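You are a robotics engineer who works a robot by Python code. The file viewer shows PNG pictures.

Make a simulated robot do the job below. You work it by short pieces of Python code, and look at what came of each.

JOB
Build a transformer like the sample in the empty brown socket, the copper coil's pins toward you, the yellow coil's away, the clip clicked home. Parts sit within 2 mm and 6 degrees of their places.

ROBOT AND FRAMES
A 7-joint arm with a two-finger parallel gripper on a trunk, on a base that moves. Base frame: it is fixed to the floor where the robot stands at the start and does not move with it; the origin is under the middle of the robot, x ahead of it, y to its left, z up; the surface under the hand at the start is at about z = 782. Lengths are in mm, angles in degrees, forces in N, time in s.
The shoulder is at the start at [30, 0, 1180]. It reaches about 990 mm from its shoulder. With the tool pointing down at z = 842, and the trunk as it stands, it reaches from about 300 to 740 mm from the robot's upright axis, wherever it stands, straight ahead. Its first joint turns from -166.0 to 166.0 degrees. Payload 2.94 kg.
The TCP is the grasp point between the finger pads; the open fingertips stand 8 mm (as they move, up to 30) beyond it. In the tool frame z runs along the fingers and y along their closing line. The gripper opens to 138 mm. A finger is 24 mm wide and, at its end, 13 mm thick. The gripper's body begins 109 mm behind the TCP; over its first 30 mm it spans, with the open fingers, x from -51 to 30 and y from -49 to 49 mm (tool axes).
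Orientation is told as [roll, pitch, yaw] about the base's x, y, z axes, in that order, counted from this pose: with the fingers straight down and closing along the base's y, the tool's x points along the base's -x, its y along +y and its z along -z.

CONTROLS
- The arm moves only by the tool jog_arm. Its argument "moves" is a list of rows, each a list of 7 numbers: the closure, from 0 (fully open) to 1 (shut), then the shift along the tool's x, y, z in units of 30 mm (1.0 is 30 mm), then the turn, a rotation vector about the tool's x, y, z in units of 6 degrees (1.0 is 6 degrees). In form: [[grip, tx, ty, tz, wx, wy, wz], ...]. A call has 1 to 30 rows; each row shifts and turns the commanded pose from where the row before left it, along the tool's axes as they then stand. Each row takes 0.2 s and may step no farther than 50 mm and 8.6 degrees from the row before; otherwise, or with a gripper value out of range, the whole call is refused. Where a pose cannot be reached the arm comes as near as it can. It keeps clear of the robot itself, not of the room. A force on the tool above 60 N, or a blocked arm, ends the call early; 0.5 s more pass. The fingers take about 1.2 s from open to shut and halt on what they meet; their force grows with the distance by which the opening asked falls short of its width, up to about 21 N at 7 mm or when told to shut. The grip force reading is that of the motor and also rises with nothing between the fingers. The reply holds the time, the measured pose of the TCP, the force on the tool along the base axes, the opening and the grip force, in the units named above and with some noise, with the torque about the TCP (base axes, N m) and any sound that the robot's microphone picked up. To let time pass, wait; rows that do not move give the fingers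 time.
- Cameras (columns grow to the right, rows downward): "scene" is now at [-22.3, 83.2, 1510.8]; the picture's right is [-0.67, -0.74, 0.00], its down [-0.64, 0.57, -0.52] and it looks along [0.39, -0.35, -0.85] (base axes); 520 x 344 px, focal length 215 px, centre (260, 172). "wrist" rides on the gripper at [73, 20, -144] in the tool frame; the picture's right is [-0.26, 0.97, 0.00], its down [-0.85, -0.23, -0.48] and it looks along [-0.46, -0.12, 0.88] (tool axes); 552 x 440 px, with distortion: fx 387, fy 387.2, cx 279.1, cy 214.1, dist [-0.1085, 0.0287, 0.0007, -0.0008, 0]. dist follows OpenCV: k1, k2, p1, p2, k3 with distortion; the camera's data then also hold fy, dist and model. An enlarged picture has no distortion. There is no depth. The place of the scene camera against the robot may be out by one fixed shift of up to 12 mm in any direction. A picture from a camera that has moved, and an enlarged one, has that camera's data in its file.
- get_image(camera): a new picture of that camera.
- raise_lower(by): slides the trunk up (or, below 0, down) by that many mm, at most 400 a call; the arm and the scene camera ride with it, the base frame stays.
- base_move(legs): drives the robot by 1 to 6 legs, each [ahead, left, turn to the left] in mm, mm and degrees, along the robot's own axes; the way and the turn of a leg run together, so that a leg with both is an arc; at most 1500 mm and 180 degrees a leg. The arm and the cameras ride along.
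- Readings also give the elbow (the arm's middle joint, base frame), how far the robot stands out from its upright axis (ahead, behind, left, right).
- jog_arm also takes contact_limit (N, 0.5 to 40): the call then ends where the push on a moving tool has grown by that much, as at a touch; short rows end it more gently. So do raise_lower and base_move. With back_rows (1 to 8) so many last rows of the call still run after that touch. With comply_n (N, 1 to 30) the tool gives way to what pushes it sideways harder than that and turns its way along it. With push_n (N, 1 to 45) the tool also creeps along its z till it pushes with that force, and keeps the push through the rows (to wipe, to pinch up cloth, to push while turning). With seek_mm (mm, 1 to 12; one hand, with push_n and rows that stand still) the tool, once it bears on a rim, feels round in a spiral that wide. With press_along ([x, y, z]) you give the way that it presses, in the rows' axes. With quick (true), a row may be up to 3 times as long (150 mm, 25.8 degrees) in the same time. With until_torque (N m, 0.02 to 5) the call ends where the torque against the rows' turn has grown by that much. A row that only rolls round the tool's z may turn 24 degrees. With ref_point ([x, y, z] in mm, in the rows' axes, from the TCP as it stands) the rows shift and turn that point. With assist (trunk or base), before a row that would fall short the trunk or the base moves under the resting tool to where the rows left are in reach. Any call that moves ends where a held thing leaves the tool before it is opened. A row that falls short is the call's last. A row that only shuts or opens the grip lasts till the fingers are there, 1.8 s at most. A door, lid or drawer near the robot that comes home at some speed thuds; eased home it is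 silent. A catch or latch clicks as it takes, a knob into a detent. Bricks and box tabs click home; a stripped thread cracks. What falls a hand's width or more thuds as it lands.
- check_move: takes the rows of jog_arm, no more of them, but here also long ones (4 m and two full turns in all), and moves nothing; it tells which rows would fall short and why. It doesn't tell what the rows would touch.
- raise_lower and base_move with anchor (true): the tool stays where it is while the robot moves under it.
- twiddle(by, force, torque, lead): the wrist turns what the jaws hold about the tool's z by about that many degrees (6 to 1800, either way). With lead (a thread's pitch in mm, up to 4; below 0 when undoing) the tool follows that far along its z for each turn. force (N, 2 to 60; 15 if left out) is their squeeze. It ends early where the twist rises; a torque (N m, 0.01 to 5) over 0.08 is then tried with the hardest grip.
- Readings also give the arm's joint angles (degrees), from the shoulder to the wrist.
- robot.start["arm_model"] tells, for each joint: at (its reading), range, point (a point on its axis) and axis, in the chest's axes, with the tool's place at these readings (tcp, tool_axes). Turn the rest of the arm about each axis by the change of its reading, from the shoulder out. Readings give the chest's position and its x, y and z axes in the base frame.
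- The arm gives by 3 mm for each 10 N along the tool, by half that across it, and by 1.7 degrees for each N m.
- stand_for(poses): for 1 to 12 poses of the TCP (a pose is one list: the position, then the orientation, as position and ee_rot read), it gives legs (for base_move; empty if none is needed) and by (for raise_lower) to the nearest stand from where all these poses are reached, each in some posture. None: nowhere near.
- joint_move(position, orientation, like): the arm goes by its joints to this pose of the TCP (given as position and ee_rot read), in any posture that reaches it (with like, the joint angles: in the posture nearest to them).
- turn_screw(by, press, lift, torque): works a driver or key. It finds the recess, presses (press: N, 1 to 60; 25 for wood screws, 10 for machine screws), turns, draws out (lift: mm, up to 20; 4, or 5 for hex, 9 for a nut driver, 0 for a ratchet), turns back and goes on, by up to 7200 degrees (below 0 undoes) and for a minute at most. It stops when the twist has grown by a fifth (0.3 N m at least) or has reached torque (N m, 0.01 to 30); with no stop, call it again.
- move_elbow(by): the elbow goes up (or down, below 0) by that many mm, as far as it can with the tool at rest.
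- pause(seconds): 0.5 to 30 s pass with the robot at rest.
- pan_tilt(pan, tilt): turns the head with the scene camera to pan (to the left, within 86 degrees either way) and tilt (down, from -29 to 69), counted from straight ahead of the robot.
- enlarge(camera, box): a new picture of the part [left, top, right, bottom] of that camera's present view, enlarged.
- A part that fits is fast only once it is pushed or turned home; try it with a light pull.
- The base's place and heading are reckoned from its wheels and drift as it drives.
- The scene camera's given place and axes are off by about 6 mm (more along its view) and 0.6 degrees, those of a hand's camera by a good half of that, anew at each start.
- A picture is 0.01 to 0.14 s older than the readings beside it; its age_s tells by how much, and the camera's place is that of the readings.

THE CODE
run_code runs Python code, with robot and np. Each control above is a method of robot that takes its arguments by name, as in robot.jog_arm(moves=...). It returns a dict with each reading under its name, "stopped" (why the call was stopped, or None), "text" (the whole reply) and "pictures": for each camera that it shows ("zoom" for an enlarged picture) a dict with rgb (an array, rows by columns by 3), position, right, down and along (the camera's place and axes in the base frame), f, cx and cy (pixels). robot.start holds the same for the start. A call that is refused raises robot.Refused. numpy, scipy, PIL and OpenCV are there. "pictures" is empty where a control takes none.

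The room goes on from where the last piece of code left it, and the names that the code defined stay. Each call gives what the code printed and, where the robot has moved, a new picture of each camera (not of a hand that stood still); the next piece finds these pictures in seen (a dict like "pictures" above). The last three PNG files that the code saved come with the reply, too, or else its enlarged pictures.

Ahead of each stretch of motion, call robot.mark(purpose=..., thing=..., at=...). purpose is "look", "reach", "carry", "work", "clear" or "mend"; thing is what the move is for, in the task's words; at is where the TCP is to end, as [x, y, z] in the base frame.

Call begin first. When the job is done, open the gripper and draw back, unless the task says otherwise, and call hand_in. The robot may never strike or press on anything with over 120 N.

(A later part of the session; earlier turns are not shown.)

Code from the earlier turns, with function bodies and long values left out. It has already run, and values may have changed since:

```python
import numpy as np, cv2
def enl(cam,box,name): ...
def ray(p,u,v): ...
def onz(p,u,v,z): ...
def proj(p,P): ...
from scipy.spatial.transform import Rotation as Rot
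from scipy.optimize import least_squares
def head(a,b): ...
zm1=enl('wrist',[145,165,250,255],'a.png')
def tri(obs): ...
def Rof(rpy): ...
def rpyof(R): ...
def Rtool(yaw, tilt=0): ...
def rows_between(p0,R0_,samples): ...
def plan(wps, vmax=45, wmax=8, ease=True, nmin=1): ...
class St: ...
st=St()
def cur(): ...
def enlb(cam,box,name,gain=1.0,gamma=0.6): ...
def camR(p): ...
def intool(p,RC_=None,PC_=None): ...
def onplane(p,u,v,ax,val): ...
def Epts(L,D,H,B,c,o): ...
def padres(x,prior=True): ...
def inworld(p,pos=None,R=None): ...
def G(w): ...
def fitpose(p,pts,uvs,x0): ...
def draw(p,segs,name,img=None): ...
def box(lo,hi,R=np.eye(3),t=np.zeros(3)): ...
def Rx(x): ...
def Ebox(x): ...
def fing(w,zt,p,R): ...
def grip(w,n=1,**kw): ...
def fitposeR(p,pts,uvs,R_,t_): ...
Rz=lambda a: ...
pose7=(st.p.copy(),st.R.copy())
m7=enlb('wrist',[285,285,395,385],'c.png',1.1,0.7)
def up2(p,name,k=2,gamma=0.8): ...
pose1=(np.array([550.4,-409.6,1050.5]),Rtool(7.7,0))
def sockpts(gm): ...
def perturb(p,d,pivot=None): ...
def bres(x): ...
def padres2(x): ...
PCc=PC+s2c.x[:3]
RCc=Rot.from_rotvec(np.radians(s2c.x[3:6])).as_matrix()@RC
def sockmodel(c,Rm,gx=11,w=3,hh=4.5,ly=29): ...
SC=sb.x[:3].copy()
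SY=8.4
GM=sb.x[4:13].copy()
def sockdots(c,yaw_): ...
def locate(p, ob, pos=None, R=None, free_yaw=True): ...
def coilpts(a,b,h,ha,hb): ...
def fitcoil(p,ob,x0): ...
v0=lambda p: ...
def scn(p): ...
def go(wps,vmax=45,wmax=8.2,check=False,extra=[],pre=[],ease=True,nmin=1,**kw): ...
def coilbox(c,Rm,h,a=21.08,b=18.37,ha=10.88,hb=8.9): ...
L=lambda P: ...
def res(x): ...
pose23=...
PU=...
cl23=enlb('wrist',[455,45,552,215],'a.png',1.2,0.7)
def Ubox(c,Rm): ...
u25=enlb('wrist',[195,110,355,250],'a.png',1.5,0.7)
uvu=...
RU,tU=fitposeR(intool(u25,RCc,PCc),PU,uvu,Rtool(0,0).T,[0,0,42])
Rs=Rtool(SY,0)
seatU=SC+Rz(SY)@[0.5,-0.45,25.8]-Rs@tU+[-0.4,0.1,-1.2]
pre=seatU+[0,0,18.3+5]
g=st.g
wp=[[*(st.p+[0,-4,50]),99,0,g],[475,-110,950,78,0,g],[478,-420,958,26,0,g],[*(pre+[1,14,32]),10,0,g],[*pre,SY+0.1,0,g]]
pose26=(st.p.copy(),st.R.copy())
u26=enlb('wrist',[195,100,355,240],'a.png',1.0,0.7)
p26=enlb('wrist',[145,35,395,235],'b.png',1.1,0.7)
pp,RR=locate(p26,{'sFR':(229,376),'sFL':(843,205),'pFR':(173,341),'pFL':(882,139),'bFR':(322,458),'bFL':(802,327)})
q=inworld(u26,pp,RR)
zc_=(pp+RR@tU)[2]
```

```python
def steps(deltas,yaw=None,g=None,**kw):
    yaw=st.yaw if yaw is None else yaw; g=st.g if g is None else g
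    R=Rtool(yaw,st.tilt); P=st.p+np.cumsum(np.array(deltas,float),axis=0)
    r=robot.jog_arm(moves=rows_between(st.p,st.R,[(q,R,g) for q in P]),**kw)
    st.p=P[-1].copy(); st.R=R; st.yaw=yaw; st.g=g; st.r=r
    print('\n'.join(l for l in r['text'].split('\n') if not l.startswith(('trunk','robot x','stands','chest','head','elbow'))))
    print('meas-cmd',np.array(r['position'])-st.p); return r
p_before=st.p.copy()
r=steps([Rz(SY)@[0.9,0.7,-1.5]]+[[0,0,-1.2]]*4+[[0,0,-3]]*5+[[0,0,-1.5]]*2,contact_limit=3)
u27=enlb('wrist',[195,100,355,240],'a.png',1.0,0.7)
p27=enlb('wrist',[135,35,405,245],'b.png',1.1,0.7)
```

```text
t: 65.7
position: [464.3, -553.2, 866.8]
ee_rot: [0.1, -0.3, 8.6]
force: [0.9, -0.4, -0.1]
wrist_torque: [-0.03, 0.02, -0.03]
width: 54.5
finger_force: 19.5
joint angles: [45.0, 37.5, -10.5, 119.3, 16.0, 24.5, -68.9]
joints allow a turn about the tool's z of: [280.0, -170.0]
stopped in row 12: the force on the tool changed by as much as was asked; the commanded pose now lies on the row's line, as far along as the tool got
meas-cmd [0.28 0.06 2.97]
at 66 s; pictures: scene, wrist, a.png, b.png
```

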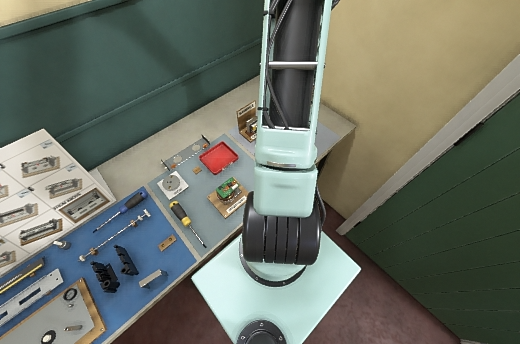

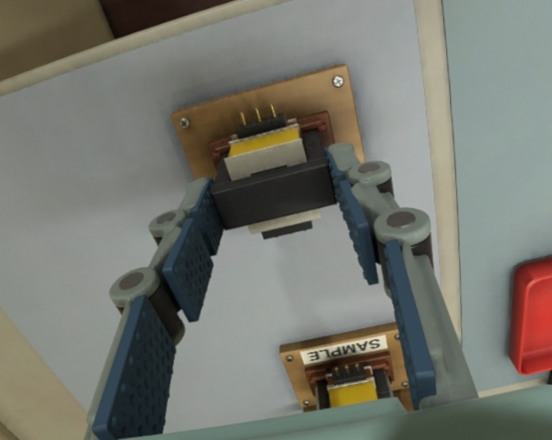

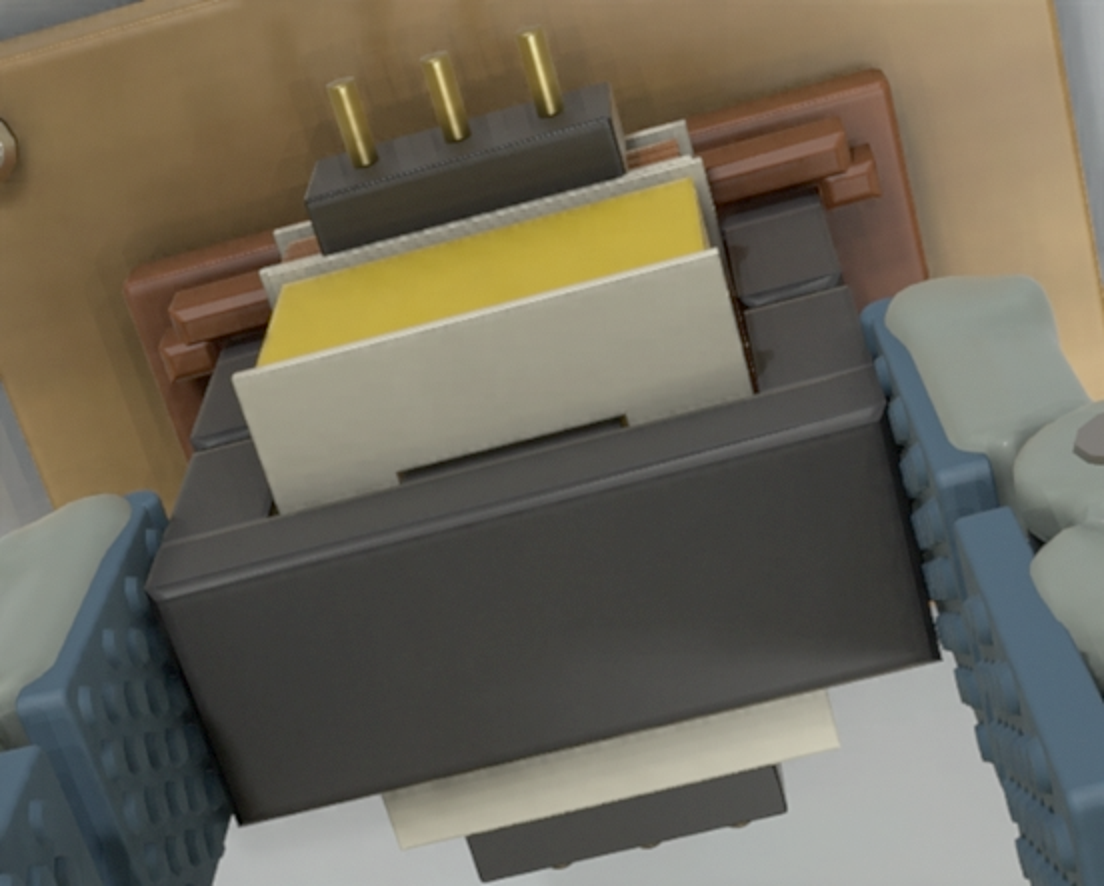

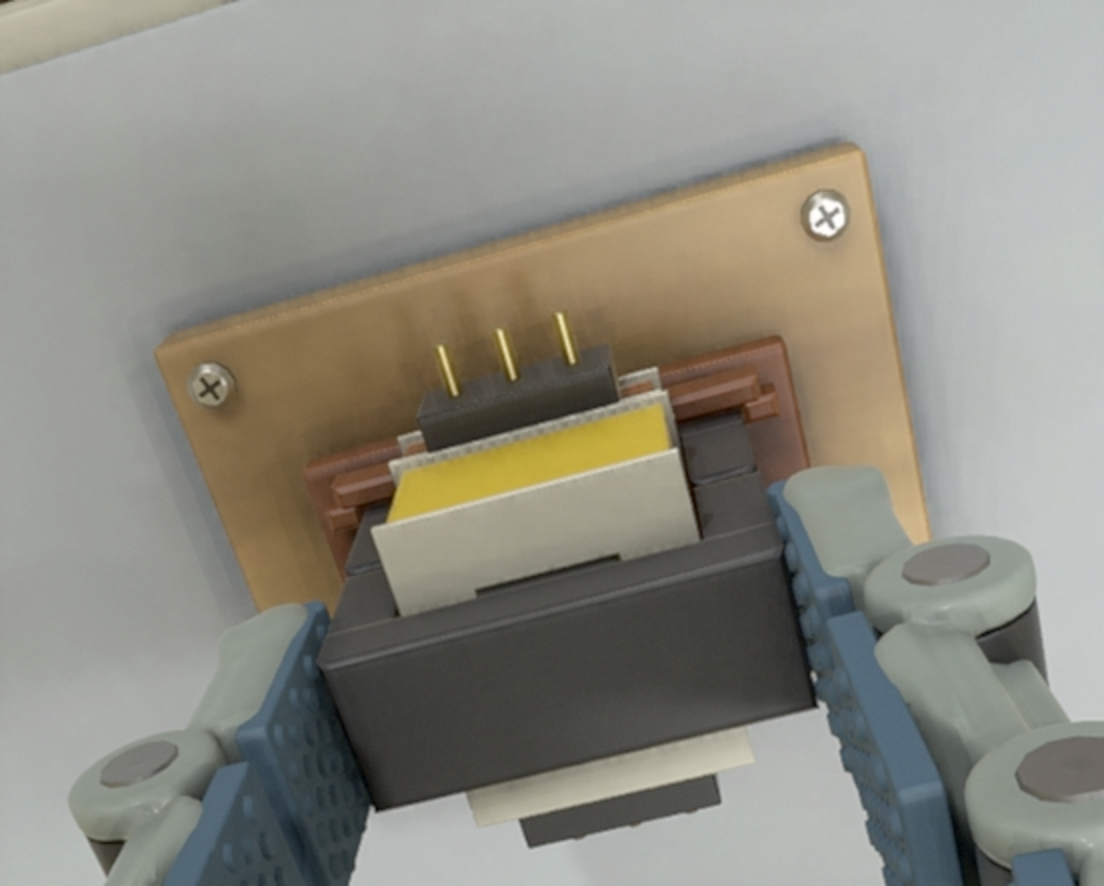

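```python
pp,RR=locate(p27,{'sFR':(209,388),'sFL':(827,217),'pFR':(153,352),'pFL':(865,151),'bFR':(303,469),'bFL':(785,341)})
print('core rel socket',L(pp+RR@tU),Rot.from_matrix(Rz(SY).T@RR@RU).as_euler('xyz',degrees=True))
q=inworld(u27,pp,RR)
print('upper',[L(onz(q,*uv,SC[2]+25.8)) for uv in [(192,457),(851,286)]],'lower',[L(onz(q,*uv,SC[2]+25.7)) for uv in [(189,445),(843,275)]])
q=inworld(cl23,*pose23)
def clippts(w,Lo,Li,H,t):
    return np.array([(w,-Lo,0),(w,-Li,0),(-w,-Lo,0),(w,-Lo,H),(w,Lo,H),(-w,Lo,H),(w,Li,0),(w,Lo,0),(-w,Li,0),(w,-Li,H-t)])
uvc=np.array([(646,111),(644,132),(797,95),(986,191),(831,838),(995,825),(567,616),(565,630),(691,603),(962,209)],float)
def res(x):
    return np.concatenate([proj(q,np.r_[x[:2],780.75]+Rz(x[2])@P)-uv for P,uv in zip(clippts(*x[3:]),uvc)])
s=least_squares(res,[330,50,0,8,30,28,54,2]);print(s.x,s.fun)
xc=s.x
```

```text
offset [ 0.68 -0.18  3.55  0.01  0.    0.02] res 0.47418902476449093 1.1331793496053137
core rel socket [ 1.66  0.14 27.15] [-0.32  0.16 -0.03]
upper [array([ -8.18, -27.93,  25.8 ]), array([-8.29, 27.9 , 25.8 ])] lower [array([ -9.21, -27.84,  25.7 ]), array([-9.32, 27.48, 25.7 ])]
[329.41  48.86   0.11   7.73  29.67  27.8   56.67   2.49] [ 0.95  0.16  0.01 -2.35 -3.29  2.01  1.12 -0.6  -1.96  1.02 -0.72  0.83
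 -0.07 -1.5  -0.35 -1.13  5.    0.48 -0.15  0.59]
at 66 s; pictures: none, as the robot has not moved
```

```python
j1=enlb('wrist',[285,115,350,175],'a.png',1.3,0.6)
j2=enlb('wrist',[200,135,265,195],'b.png',1.3,0.6)
q=inworld(u27,pp,RR)
print('yellow top',L(onz(q,232,378,SC[2]+44.2)),L(onz(q,717,251,SC[2]+44.2)),'copper bottom',L(onz(q,274,230,SC[2]+7.8)),L(onz(q,686,120,SC[2]+7.8)))
q6=inworld(u26,*locate(p26,{'sFR':(229,376),'sFL':(843,205),'pFR':(173,341),'pFL':(882,139),'bFR':(322,458),'bFL':(802,327)},*pose26))
print('before: copper bottom',L(onz(q6,318,178,SC[2]+7.8)),L(onz(q6,695,75,SC[2]+7.8)))
# sample
m7w=inworld(m7,*pose7); d=sockpts(GM)
obm={'sFR':(57,133),'sFL':None,'sBR':(180,372),'sBL':(922,219),'bFR':(172,203),'bFL':(826,66),'bBL':(845,208)}
obm={k:v for k,v in obm.items() if v}
zm1b=up2(zm1,'c.png'); zm1w=inworld(zm1b,*pose1)
obz={'sFR':(134,257),'sFL':(860,60),'sBL':(1029,516)}
def res(x):
    return np.concatenate([proj(m7w,x[:3]+Rz(x[3])@d[n])-uv for n,uv in obm.items()])
s=least_squares(res,[665,-520,797.5,8.4]);print(s.x,s.fun);SM=s.x
def onx(p,u,v,x):
    o,dd=ray(p,u,v);o=Rz(SM[3]).T@(o-SM[:3]);dd=Rz(SM[3]).T@dd;return o+dd*(x-o[0])/dd[0]
for n,uv,x in [('joint L',(300,461),-10.5),('joint R',(818,360),-10.5),('lower back',(272,289),-10.5),('upper back L',(328,642),-10.5),('upper back R',(868,539),-10.5),('top L',(342,722),-10.5),('top R',(888,613),-10.5),('clip under',(321,739),-7.75),('clip top L',(326,760),-7.75),('clip top R',(925,647),-7.75),('yel top',(396,577),-21.08),('yel top',(767,500),-21.08),('cu/ye',(356,340),-21.08),('cu bot',(336,231),-21.08)]:
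    print(n,onx(m7w,*uv,x))
```

```text
yellow top [-19.69 -18.04  44.2 ] [-19.72  18.65  44.2 ] copper bottom [-20.05 -18.87   7.8 ] [-20.01  17.94   7.8 ]
offset [-0.3  -1.34  0.16  0.01  0.   -0.04] res 0.5380689662690582 1.2260339977109045
before: copper bottom [-20.39 -19.16   7.8 ] [-20.45  17.59   7.8 ]
[ 665.75 -514.56  795.49    8.48] [-1.41 -2.63  0.88  0.15  2.62  2.41  1.64 -0.65 -2.79  0.22 -0.58  0.76]
joint L [-10.5  -26.92  28.63]
joint R [-10.5   27.13  28.8 ]
lower back [-10.5  -27.07   9.16]
upper back L [-10.5  -26.91  47.6 ]
upper back R [-10.5   27.26  47.59]
top L [-10.5  -26.75  55.56]
top R [-10.5   27.25  54.94]
clip under [ -7.75 -29.43  55.83]
clip top L [ -7.75 -29.25  57.91]
clip top R [-7.75 29.9  57.76]
yel top [-21.08 -17.99  46.68]
yel top [-21.08  18.56  46.16]
cu/ye [-21.08 -17.94  21.85]
cu bot [-21.08 -18.08   9.49]
at 66 s; pictures: a.png, b.png, c.png
```

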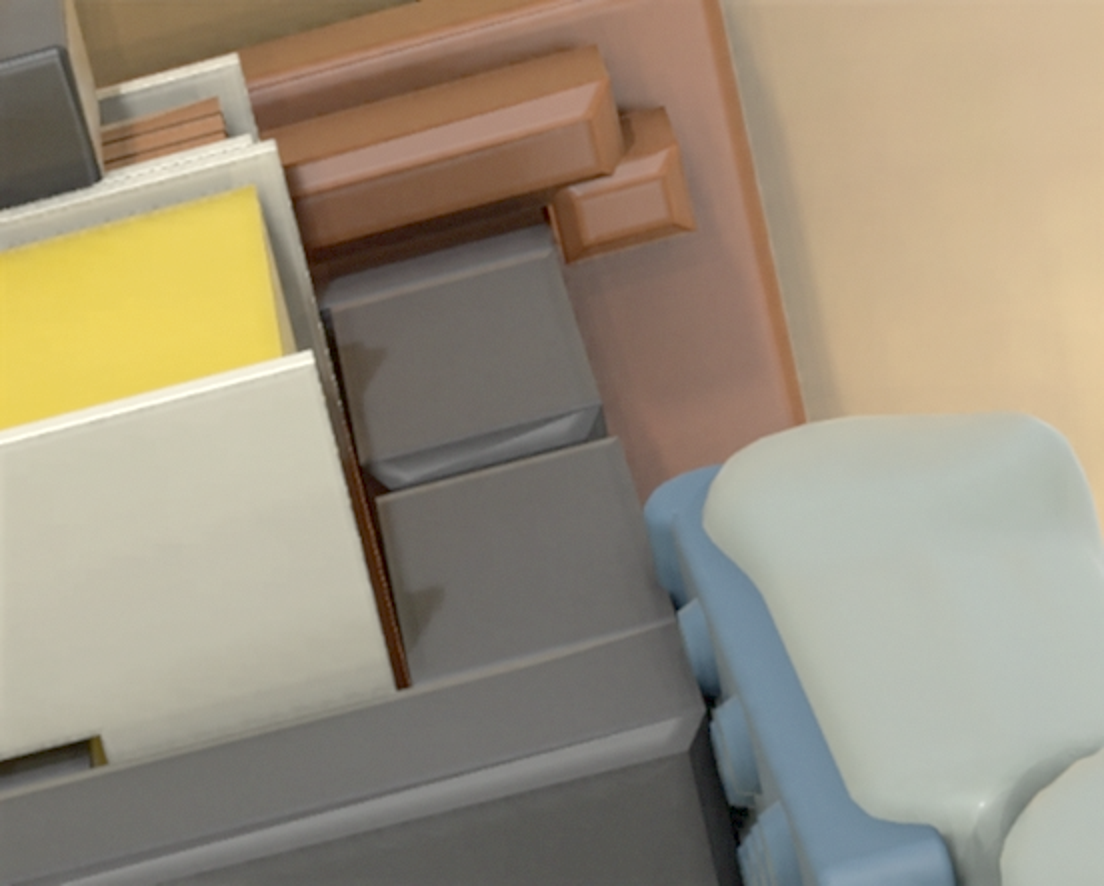

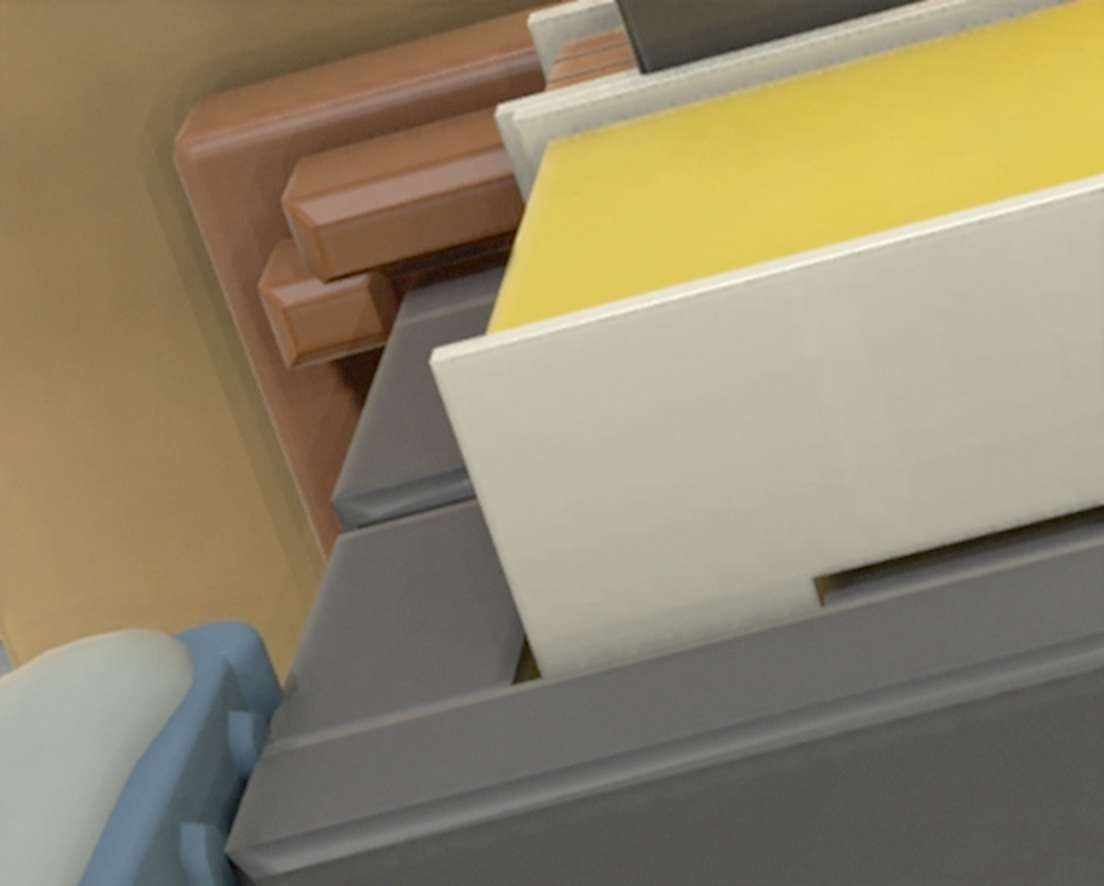

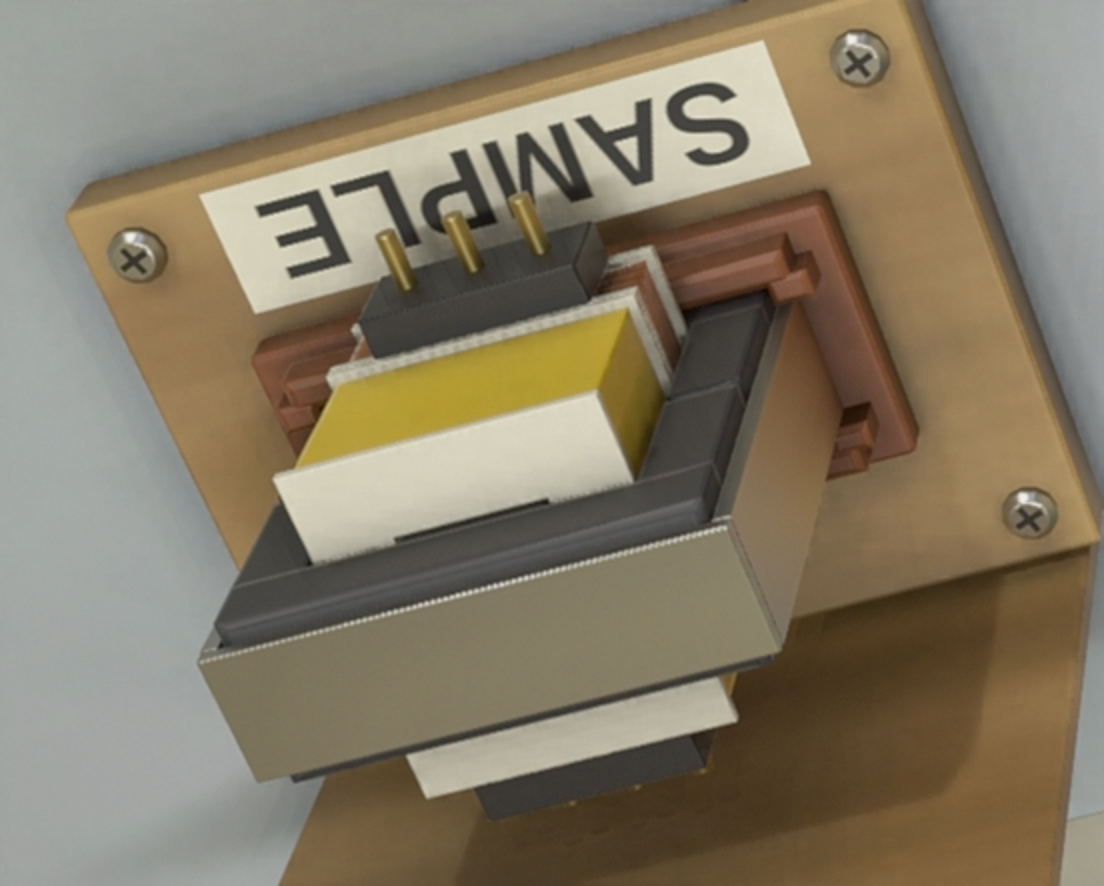

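```python
st.p=st.p+[0,0,2.4]
robot.mark(purpose='carry',thing='upper E core',at=[float(v) for v in st.p+Rz(SY)@[-1.3,-0.1,0]])
r=steps([Rz(SY)@[-0.65,-0.05,0]]*2)
u28=enlb('wrist',[195,100,355,240],'a.png',1.0,0.7)
p28=enlb('wrist',[135,35,405,245],'b.png',1.1,0.7)
```

```text
t: 66.1
position: [463.0, -552.9, 867.3]
ee_rot: [0.1, -0.3, 8.6]
force: [0.2, -0.9, 0.2]
wrist_torque: [0.0, -0.04, 0.01]
width: 54.5
finger_force: 19.5
joint angles: [45.3, 37.4, -10.5, 119.5, 16.0, 24.3, -69.1]
joints allow a turn about the tool's z of: [280.0, -170.0]
meas-cmd [0.25 0.65 1.07]
at 66 s; pictures: scene, wrist, a.png, b.png
```

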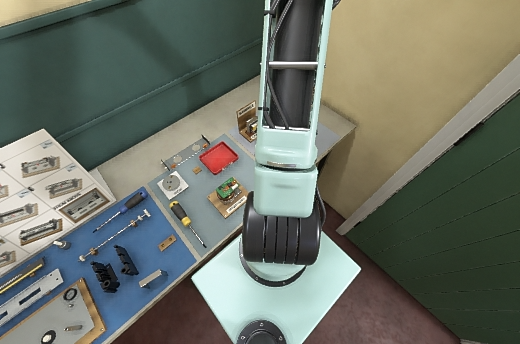

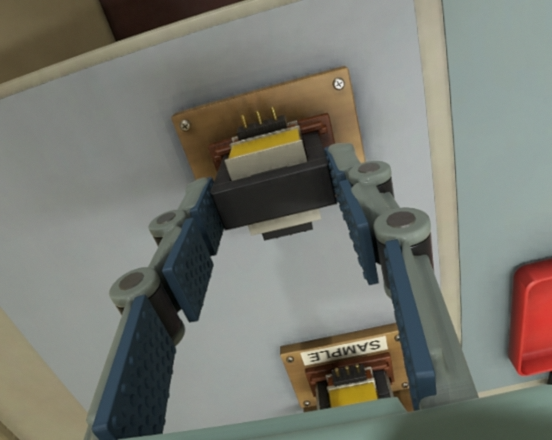

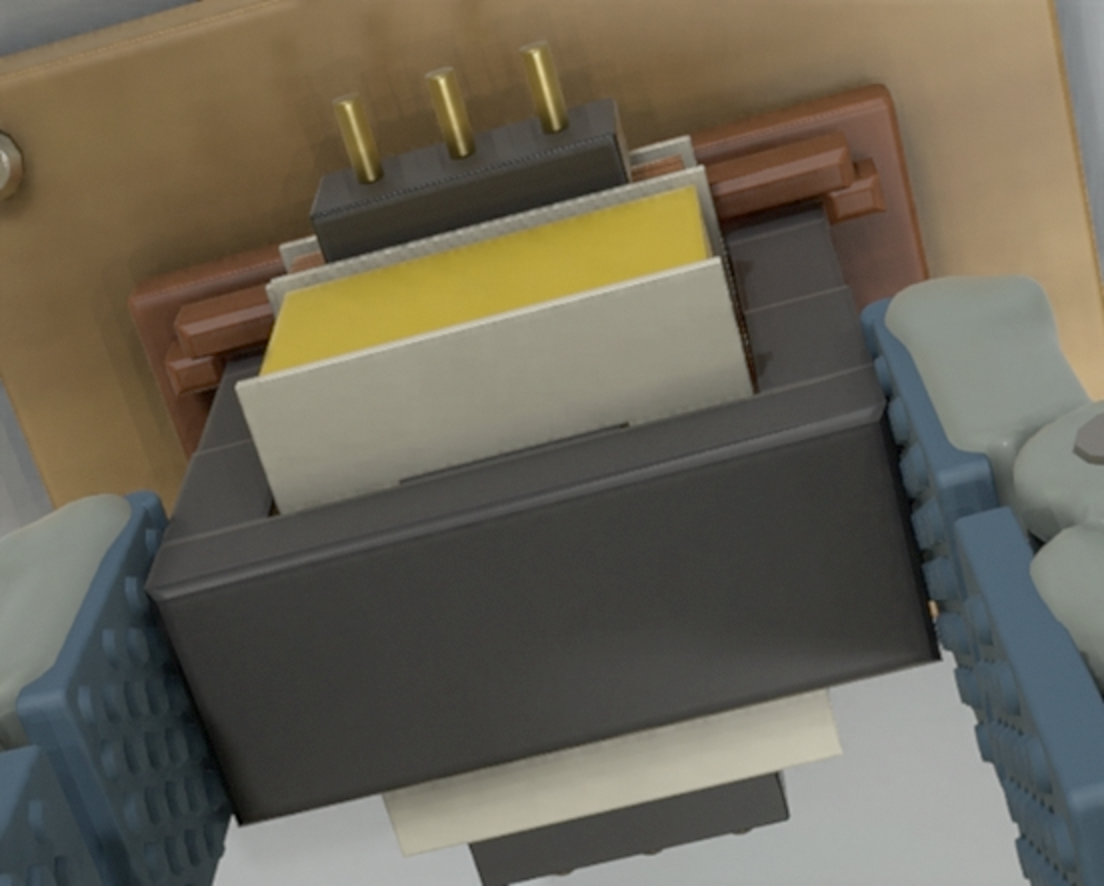

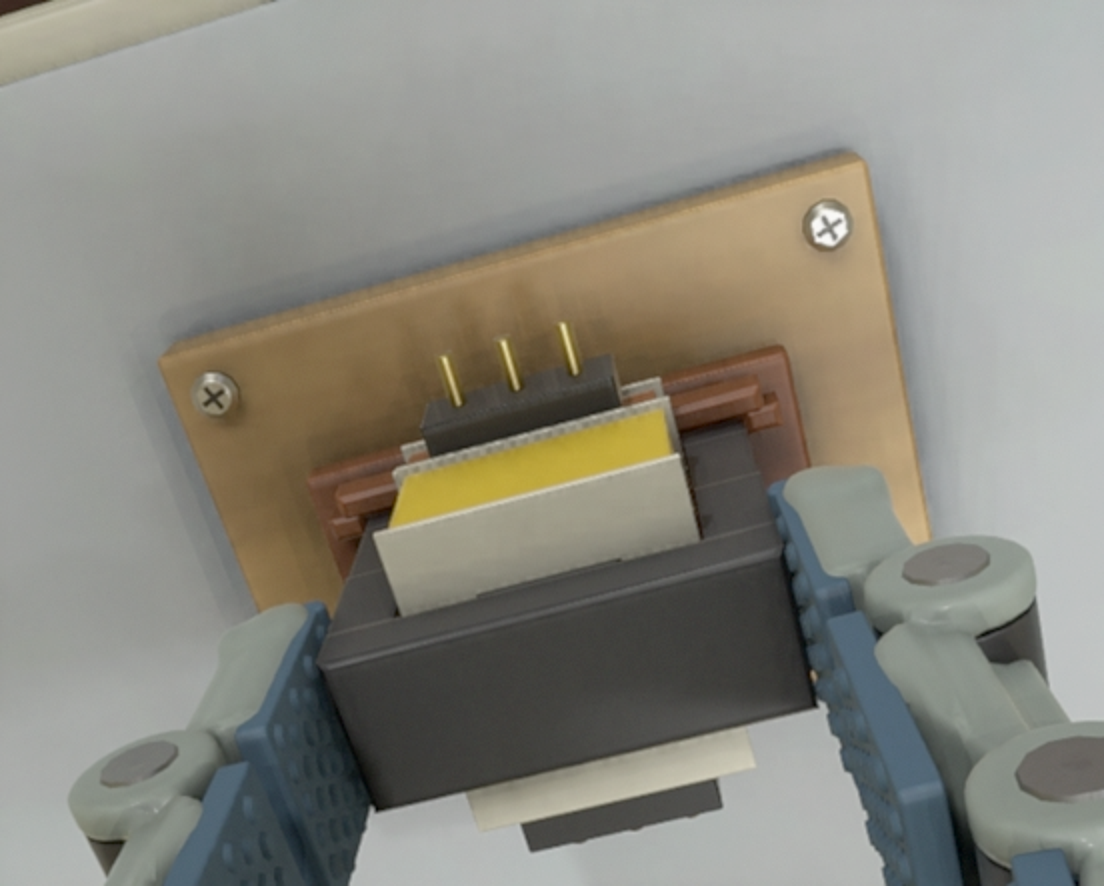

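```python
pp,RR=locate(p28,{'sFR':(213,398),'sFL':(829,228),'pFR':(157,362),'pFL':(867,161),'bFR':(307,480),'bFL':(787,351)})
relU=L(pp+RR@tU);print('core rel socket',relU)
cl=np.array([330.2,49.6,780.75]); gc=cl+[0,0,56.6-25+28.7]
wp=[[*(st.p+[0,1,42]),8,0,G(70)],[478,-430,945,7,0,G(74)],[455,-140,948,3,0,G(76)],[*(gc+[14,-18,68]),0.3,0,G(76)],[*(gc+[0,0,36]),0.1,0,G(76)]]
go(wp,check=True)
if np.abs(relU[:2]).max()<1.0:
    robot.mark(purpose='clear',thing='upper E core',at=[float(v) for v in wp[0][:3]])
    r=grip(68)
    robot.mark(purpose='reach',thing='clip',at=[float(v) for v in gc])
    r=go(wp)
    pose29=(st.p.copy(),st.R.copy())
    c29=enlb('wrist',[185,90,365,250],'a.png',1.1,0.7)
    k29=enlb('scene',[270,136,310,176],'c.png',1,0.8)
```

```text
offset [ 0.48 -0.13  1.14  0.01 -0.   -0.02] res 0.4054642543281572 0.8987635284716665
core rel socket [ 0.18  0.12 27.14]
17 every row is in reach
t: 66.7
position: [462.9, -552.9, 867.3]
ee_rot: [0.1, -0.3, 8.6]
force: [0.8, 1.0, -0.7]
mean force: [-0.21, 0.0, -0.03]
wrist_torque: [-0.02, 0.0, 0.01]
width: 67.3
finger_force: 0.1
joint angles: [45.2, 37.4, -10.5, 119.5, 16.0, 24.3, -69.1]
elbow: [370.1, -405.5, 1443.5]
joints allow a turn about the tool's z of: [280.0, -170.0]
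trunk travel left (down, up): [-400.0, 54.0]
robot x, y, heading: [143.4, -258.6, 7.6]
stands out: [325.0, 283.0, 283.0, 393.0]
chest position: [145.6, -257.5, 1179.4]
chest axes: [[0.9909, 0.1349, 0.0], [-0.1349, 0.9909, 0.0], [0.0, 0.0, 1.0]]
head pan, tilt: [-41.9, 58.6]
t: 70.6
position: [329.7, 51.1, 880.0]
ee_rot: [-0.1, -0.2, 0.0]
force: [0.0, -0.8, 0.2]
wrist_torque: [-0.02, 0.01, 0.02]
width: 74.6
finger_force: 0.1
joint angles: [-58.0, 29.4, -2.9, 133.7, 4.4, 16.8, 59.2]
joints allow a turn about the tool's z of: [170.0, -300.0]
rows 17 meas-cmd [-0.5   1.5   2.95] [-0.1 -0.2 -0.1]
at 71 s; pictures: scene, wrist, a.png, c.png
```

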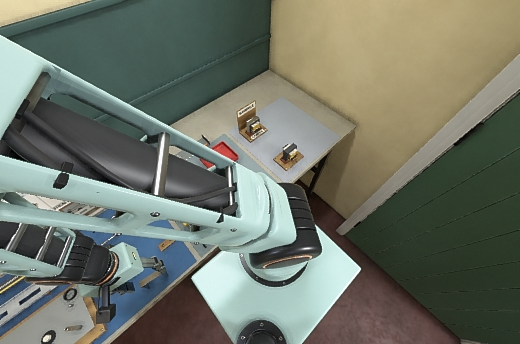

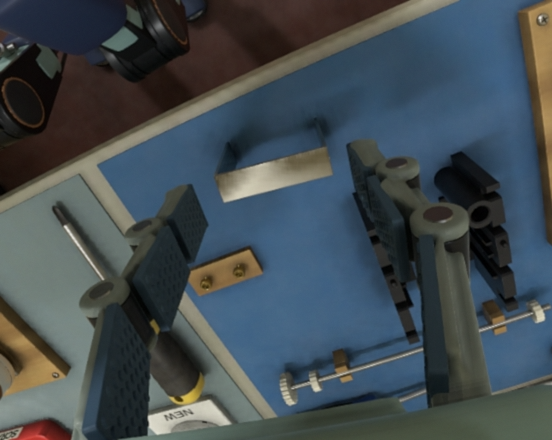

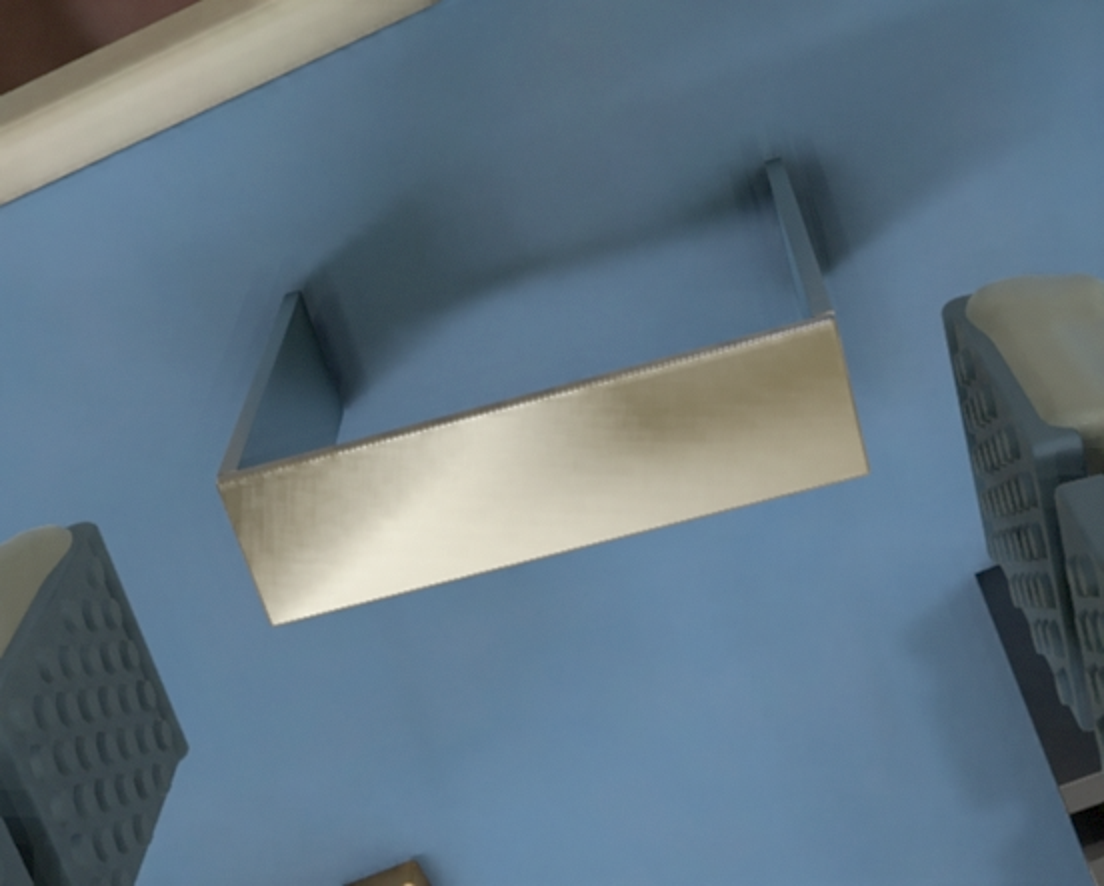

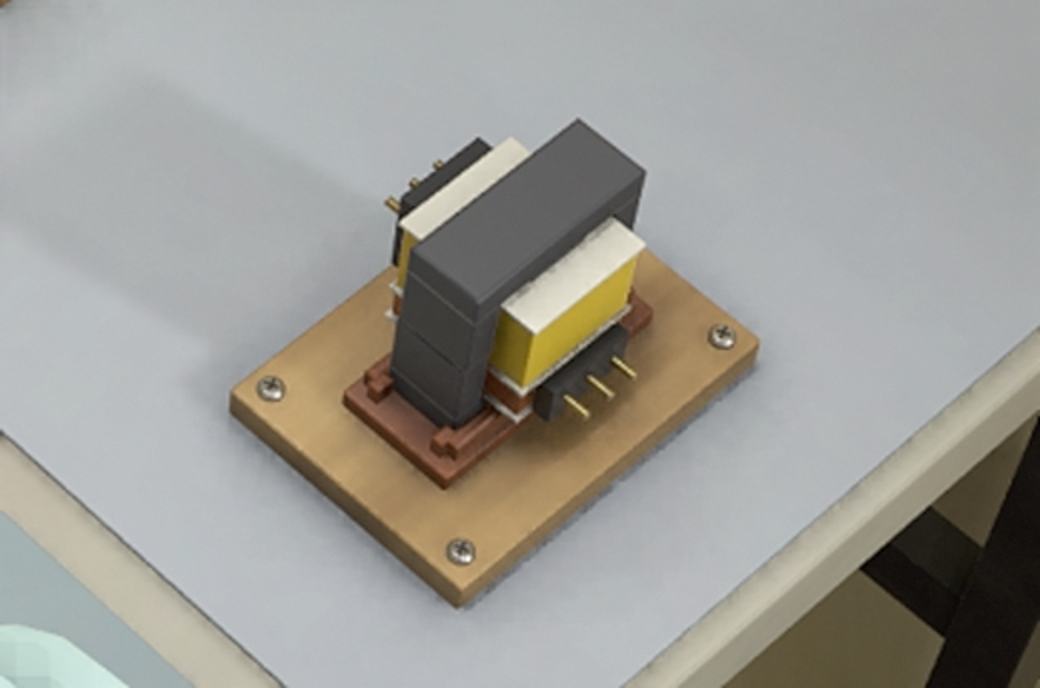

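```python
def cp2(w,Lo,Li,H): return np.array([(-w,-Lo,H),(-w,Lo,H),(w,Lo,H),(w,-Lo,H),(-w,-Lo,0),(-w,-Li,0),(w,-Li,0),(-w,Li,0),(-w,Lo,0)])
uv29=np.array([(217,486),(834,319),(870,474),(273,627),(285,295),(300,291),(344,403),(765,163),(781,158)],float)
qa=inworld(cl23,*pose23); qb=inworld(c29)
def res(x):
    w,Lo,Li,H,t=x[12:]
    ra=[proj(qa,x[:3]+Rx(x[:6])@P)-uv for P,uv in zip(clippts(w,Lo,Li,H,t),uvc)]
    rb=[proj(qb,x[6:9]+Rx(x[6:12])@P)-uv for P,uv in zip(cp2(w,Lo,Li,H),uv29)]
    return np.r_[np.concatenate(ra)/1.5,np.concatenate(rb),x[3:5]/.25,x[9:11]/.25,(x[2]-780.75)/.7,(x[8]-780.3)/1.0]
s=least_squares(res,[329,49,780.7,0,0,0,330,50,780,0,0,0,7.7,29.7,27.8,56.6,2]);print(s.x,s.fun.std(),np.abs(s.fun).max())
CW,CLo,CLi,CH,CT=s.x[12:]; xcl=s.x[6:12].copy()
gc=xcl[:3]+[0,0,CH-25+28.7]
def clipbox(c,Rm): return box((-CW,-CLo,CH-2),(CW,CLo,CH),Rm,c)+box((-CW,-CLo,0),(CW,-CLi,CH-2),Rm,c)+box((-CW,CLi,0),(CW,CLo,CH-2),Rm,c)
robot.mark(purpose='reach',thing='clip',at=[float(v) for v in gc])
r=go([[*(gc+[0,0,26]),xcl[5],0,G(73)],[*gc,xcl[5],0,G(73)]],vmax=14)
c30=enlb('wrist',[185,100,365,260],'a.png',1.1,0.7)
draw(inworld(c30),[((255,0,0),clipbox(xcl[:3],Rx(xcl)))],'a.png');
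```

```text
[329.5   48.86 780.85  -0.01  -0.14   0.15 329.48  49.33 780.11  -0.01
   0.52   0.52   7.68  29.67  27.82  56.48   2.54] 1.3630730940063787 5.235296425857996
t: 71.8
position: [329.3, 48.7, 842.1]
ee_rot: [0.0, -0.1, 0.4]
force: [-1.3, 0.3, 0.3]
wrist_torque: [-0.01, 0.0, 0.01]
width: 73.6
finger_force: 0.0
joint angles: [-57.0, 35.7, -1.7, 133.2, 4.8, 11.1, 58.3]
joints allow a turn about the tool's z of: [170.0, -300.0]
rows 4 meas-cmd [-0.18 -0.63  1.81] [ 0.   -0.1  -0.12]
at 72 s; pictures: scene, wrist, a.png
```

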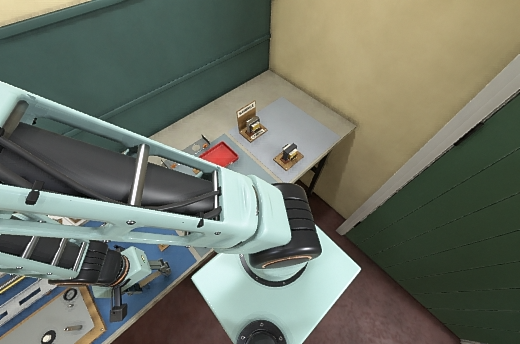

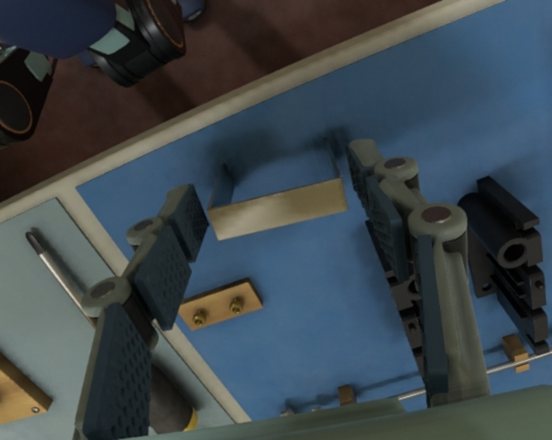

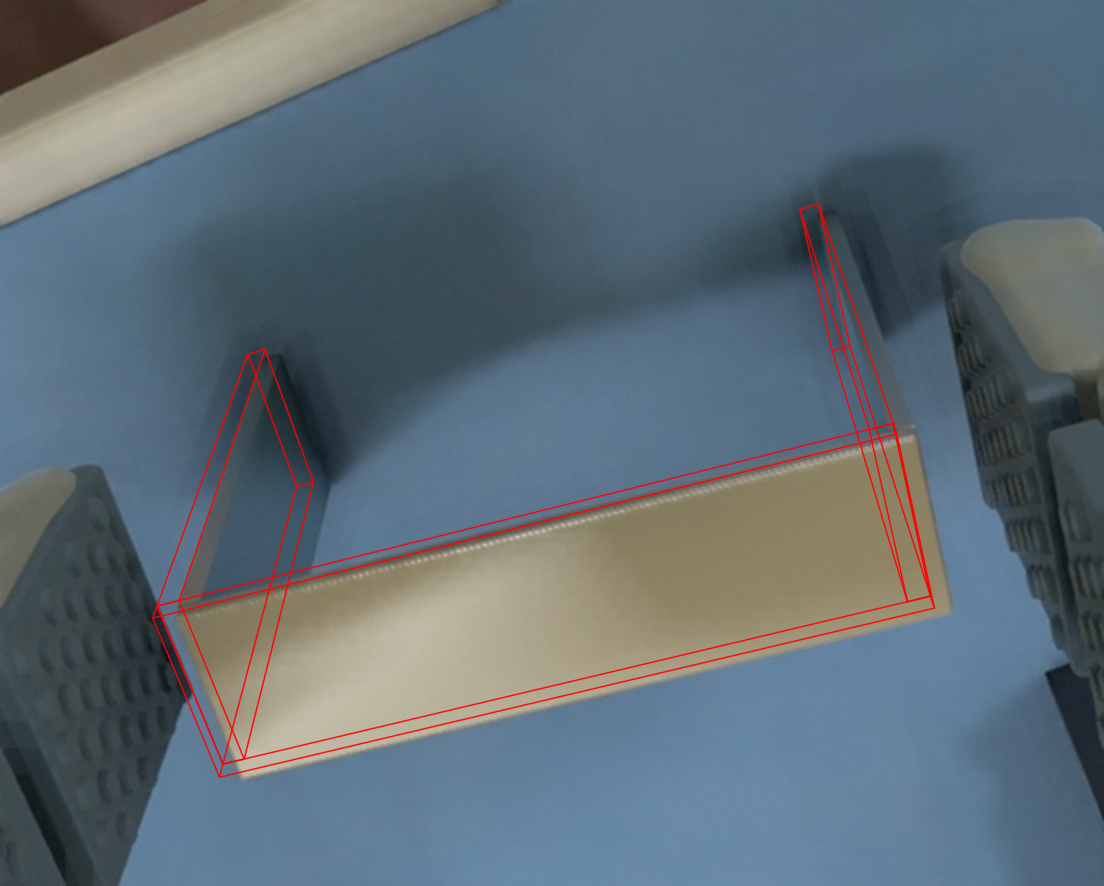

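```python
r=grip(48,2)
c31=enlb('wrist',[185,100,365,260],'a.png',1.3,0.7)
```

```text
t: 72.8
position: [329.4, 48.8, 842.2]
ee_rot: [0.0, -0.1, 0.4]
force: [-0.1, -0.2, 0.3]
mean force: [-0.09, -0.09, 0.38]
wrist_torque: [-0.01, -0.02, -0.01]
width: 59.5
finger_force: 20.2
joint angles: [-57.0, 35.7, -1.7, 133.2, 4.8, 11.1, 58.3]
elbow: [277.8, -38.6, 1452.5]
joints allow a turn about the tool's z of: [170.0, -300.0]
trunk travel left (down, up): [-400.0, 54.0]
robot x, y, heading: [143.4, -258.6, 7.6]
stands out: [283.0, 283.0, 331.0, 283.0]
chest position: [145.6, -257.5, 1179.4]
chest axes: [[0.9909, 0.1349, 0.0], [-0.1349, 0.9909, 0.0], [0.0, 0.0, 1.0]]
head pan, tilt: [-41.9, 58.6]
at 73 s; pictures: scene, wrist, a.png
```

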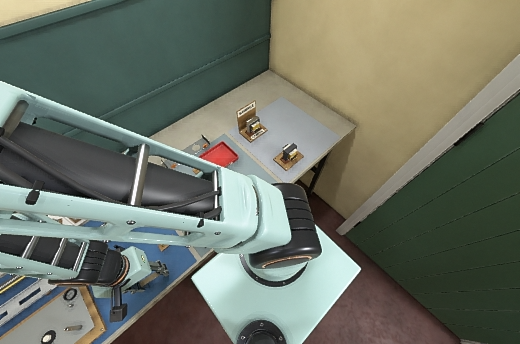

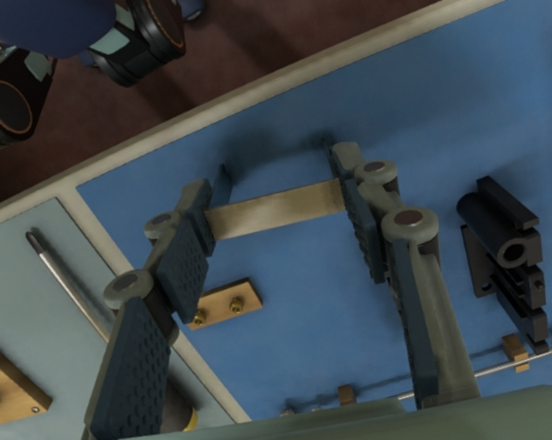

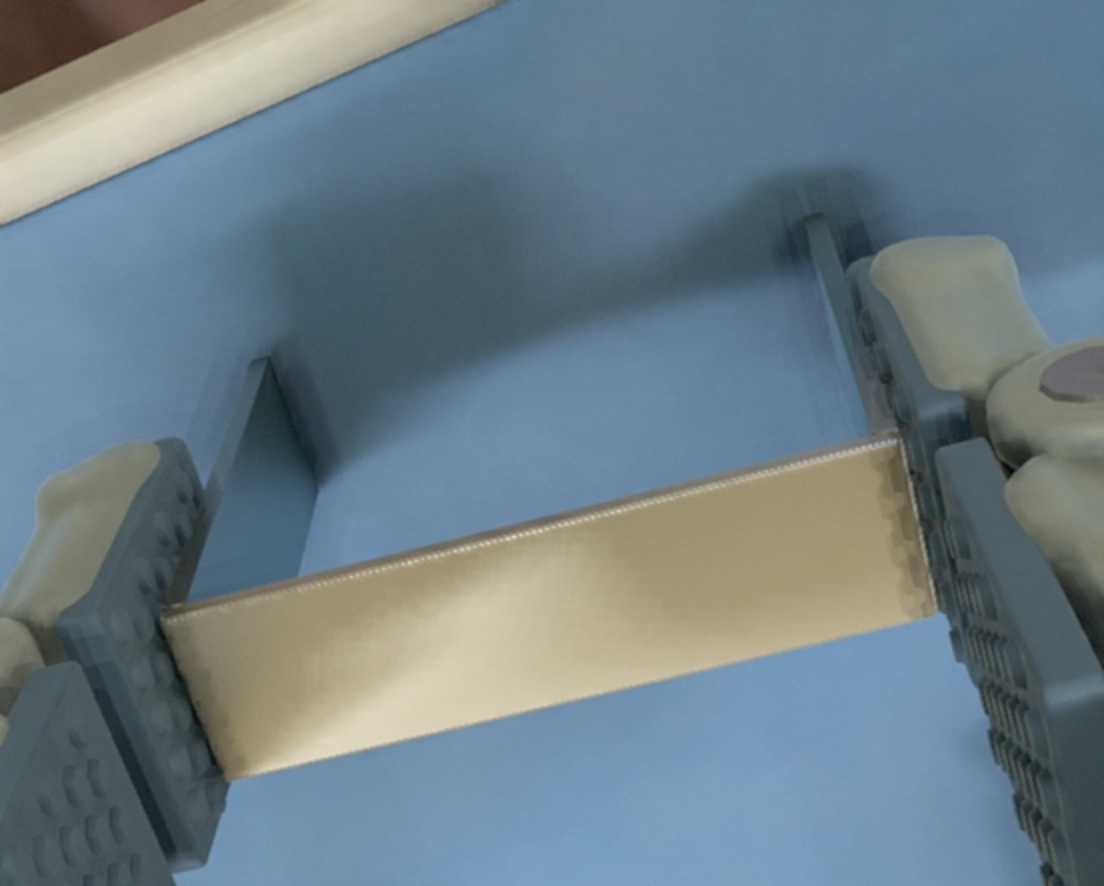

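```python
uv31=np.array([(162,620),(902,439),(939,614),(227,782),(251,361),(268,357),(318,485),(804,218),(822,214)],float)
PK=cp2(CW,CLo,CLi,CH)
RK,tK=fitposeR(intool(c31,RCc,PCc),PK,uv31,Rtool(0,0).T,[0,0,61])
Rs=Rtool(SY,0); seatK=SC+Rz(SY)@[0.1,0.1,0]-Rs@tK+[-0.2,0.5,-0.8]; pre=seatK+[0,0,53.5+5]; g=st.g
wp=[[*(st.p+[3,-3,45]),0.6,0,g],[440,-120,968,3,0,g],[475,-410,978,7,0,g],[*(pre+[1,14,26]),8.3,0,g],[*pre,SY,0,g]]
go(wp,vmax=42,check=True)
robot.mark(purpose='carry',thing='clip',at=[float(v) for v in seatK])
r=go(wp,vmax=42)
pose32=(st.p.copy(),st.R.copy())
c32=enlb('wrist',[195,90,355,240],'a.png',1.2,0.7)
p32=enlb('wrist',[155,45,385,235],'b.png',1.1,0.7)
```

```text
[-1.09  0.11 60.72  0.29  0.26  0.27] res 2.984734808220537 1.2315164130588976
19 every row is in reach
t: 77.2
position: [463.0, -554.7, 917.6]
ee_rot: [0.1, 0.0, 8.6]
force: [0.7, 0.3, 0.2]
wrist_torque: [0.0, 0.01, -0.01]
width: 59.5
finger_force: 20.5
joint angles: [36.5, 31.8, -20.8, 119.5, 20.6, 32.1, -72.9]
joints allow a turn about the tool's z of: [280.0, -170.0]
rows 19 meas-cmd [-0.13 -1.41  1.62] [0.1  0.01 0.2 ]
at 77 s; pictures: scene, wrist, a.png, b.png
```

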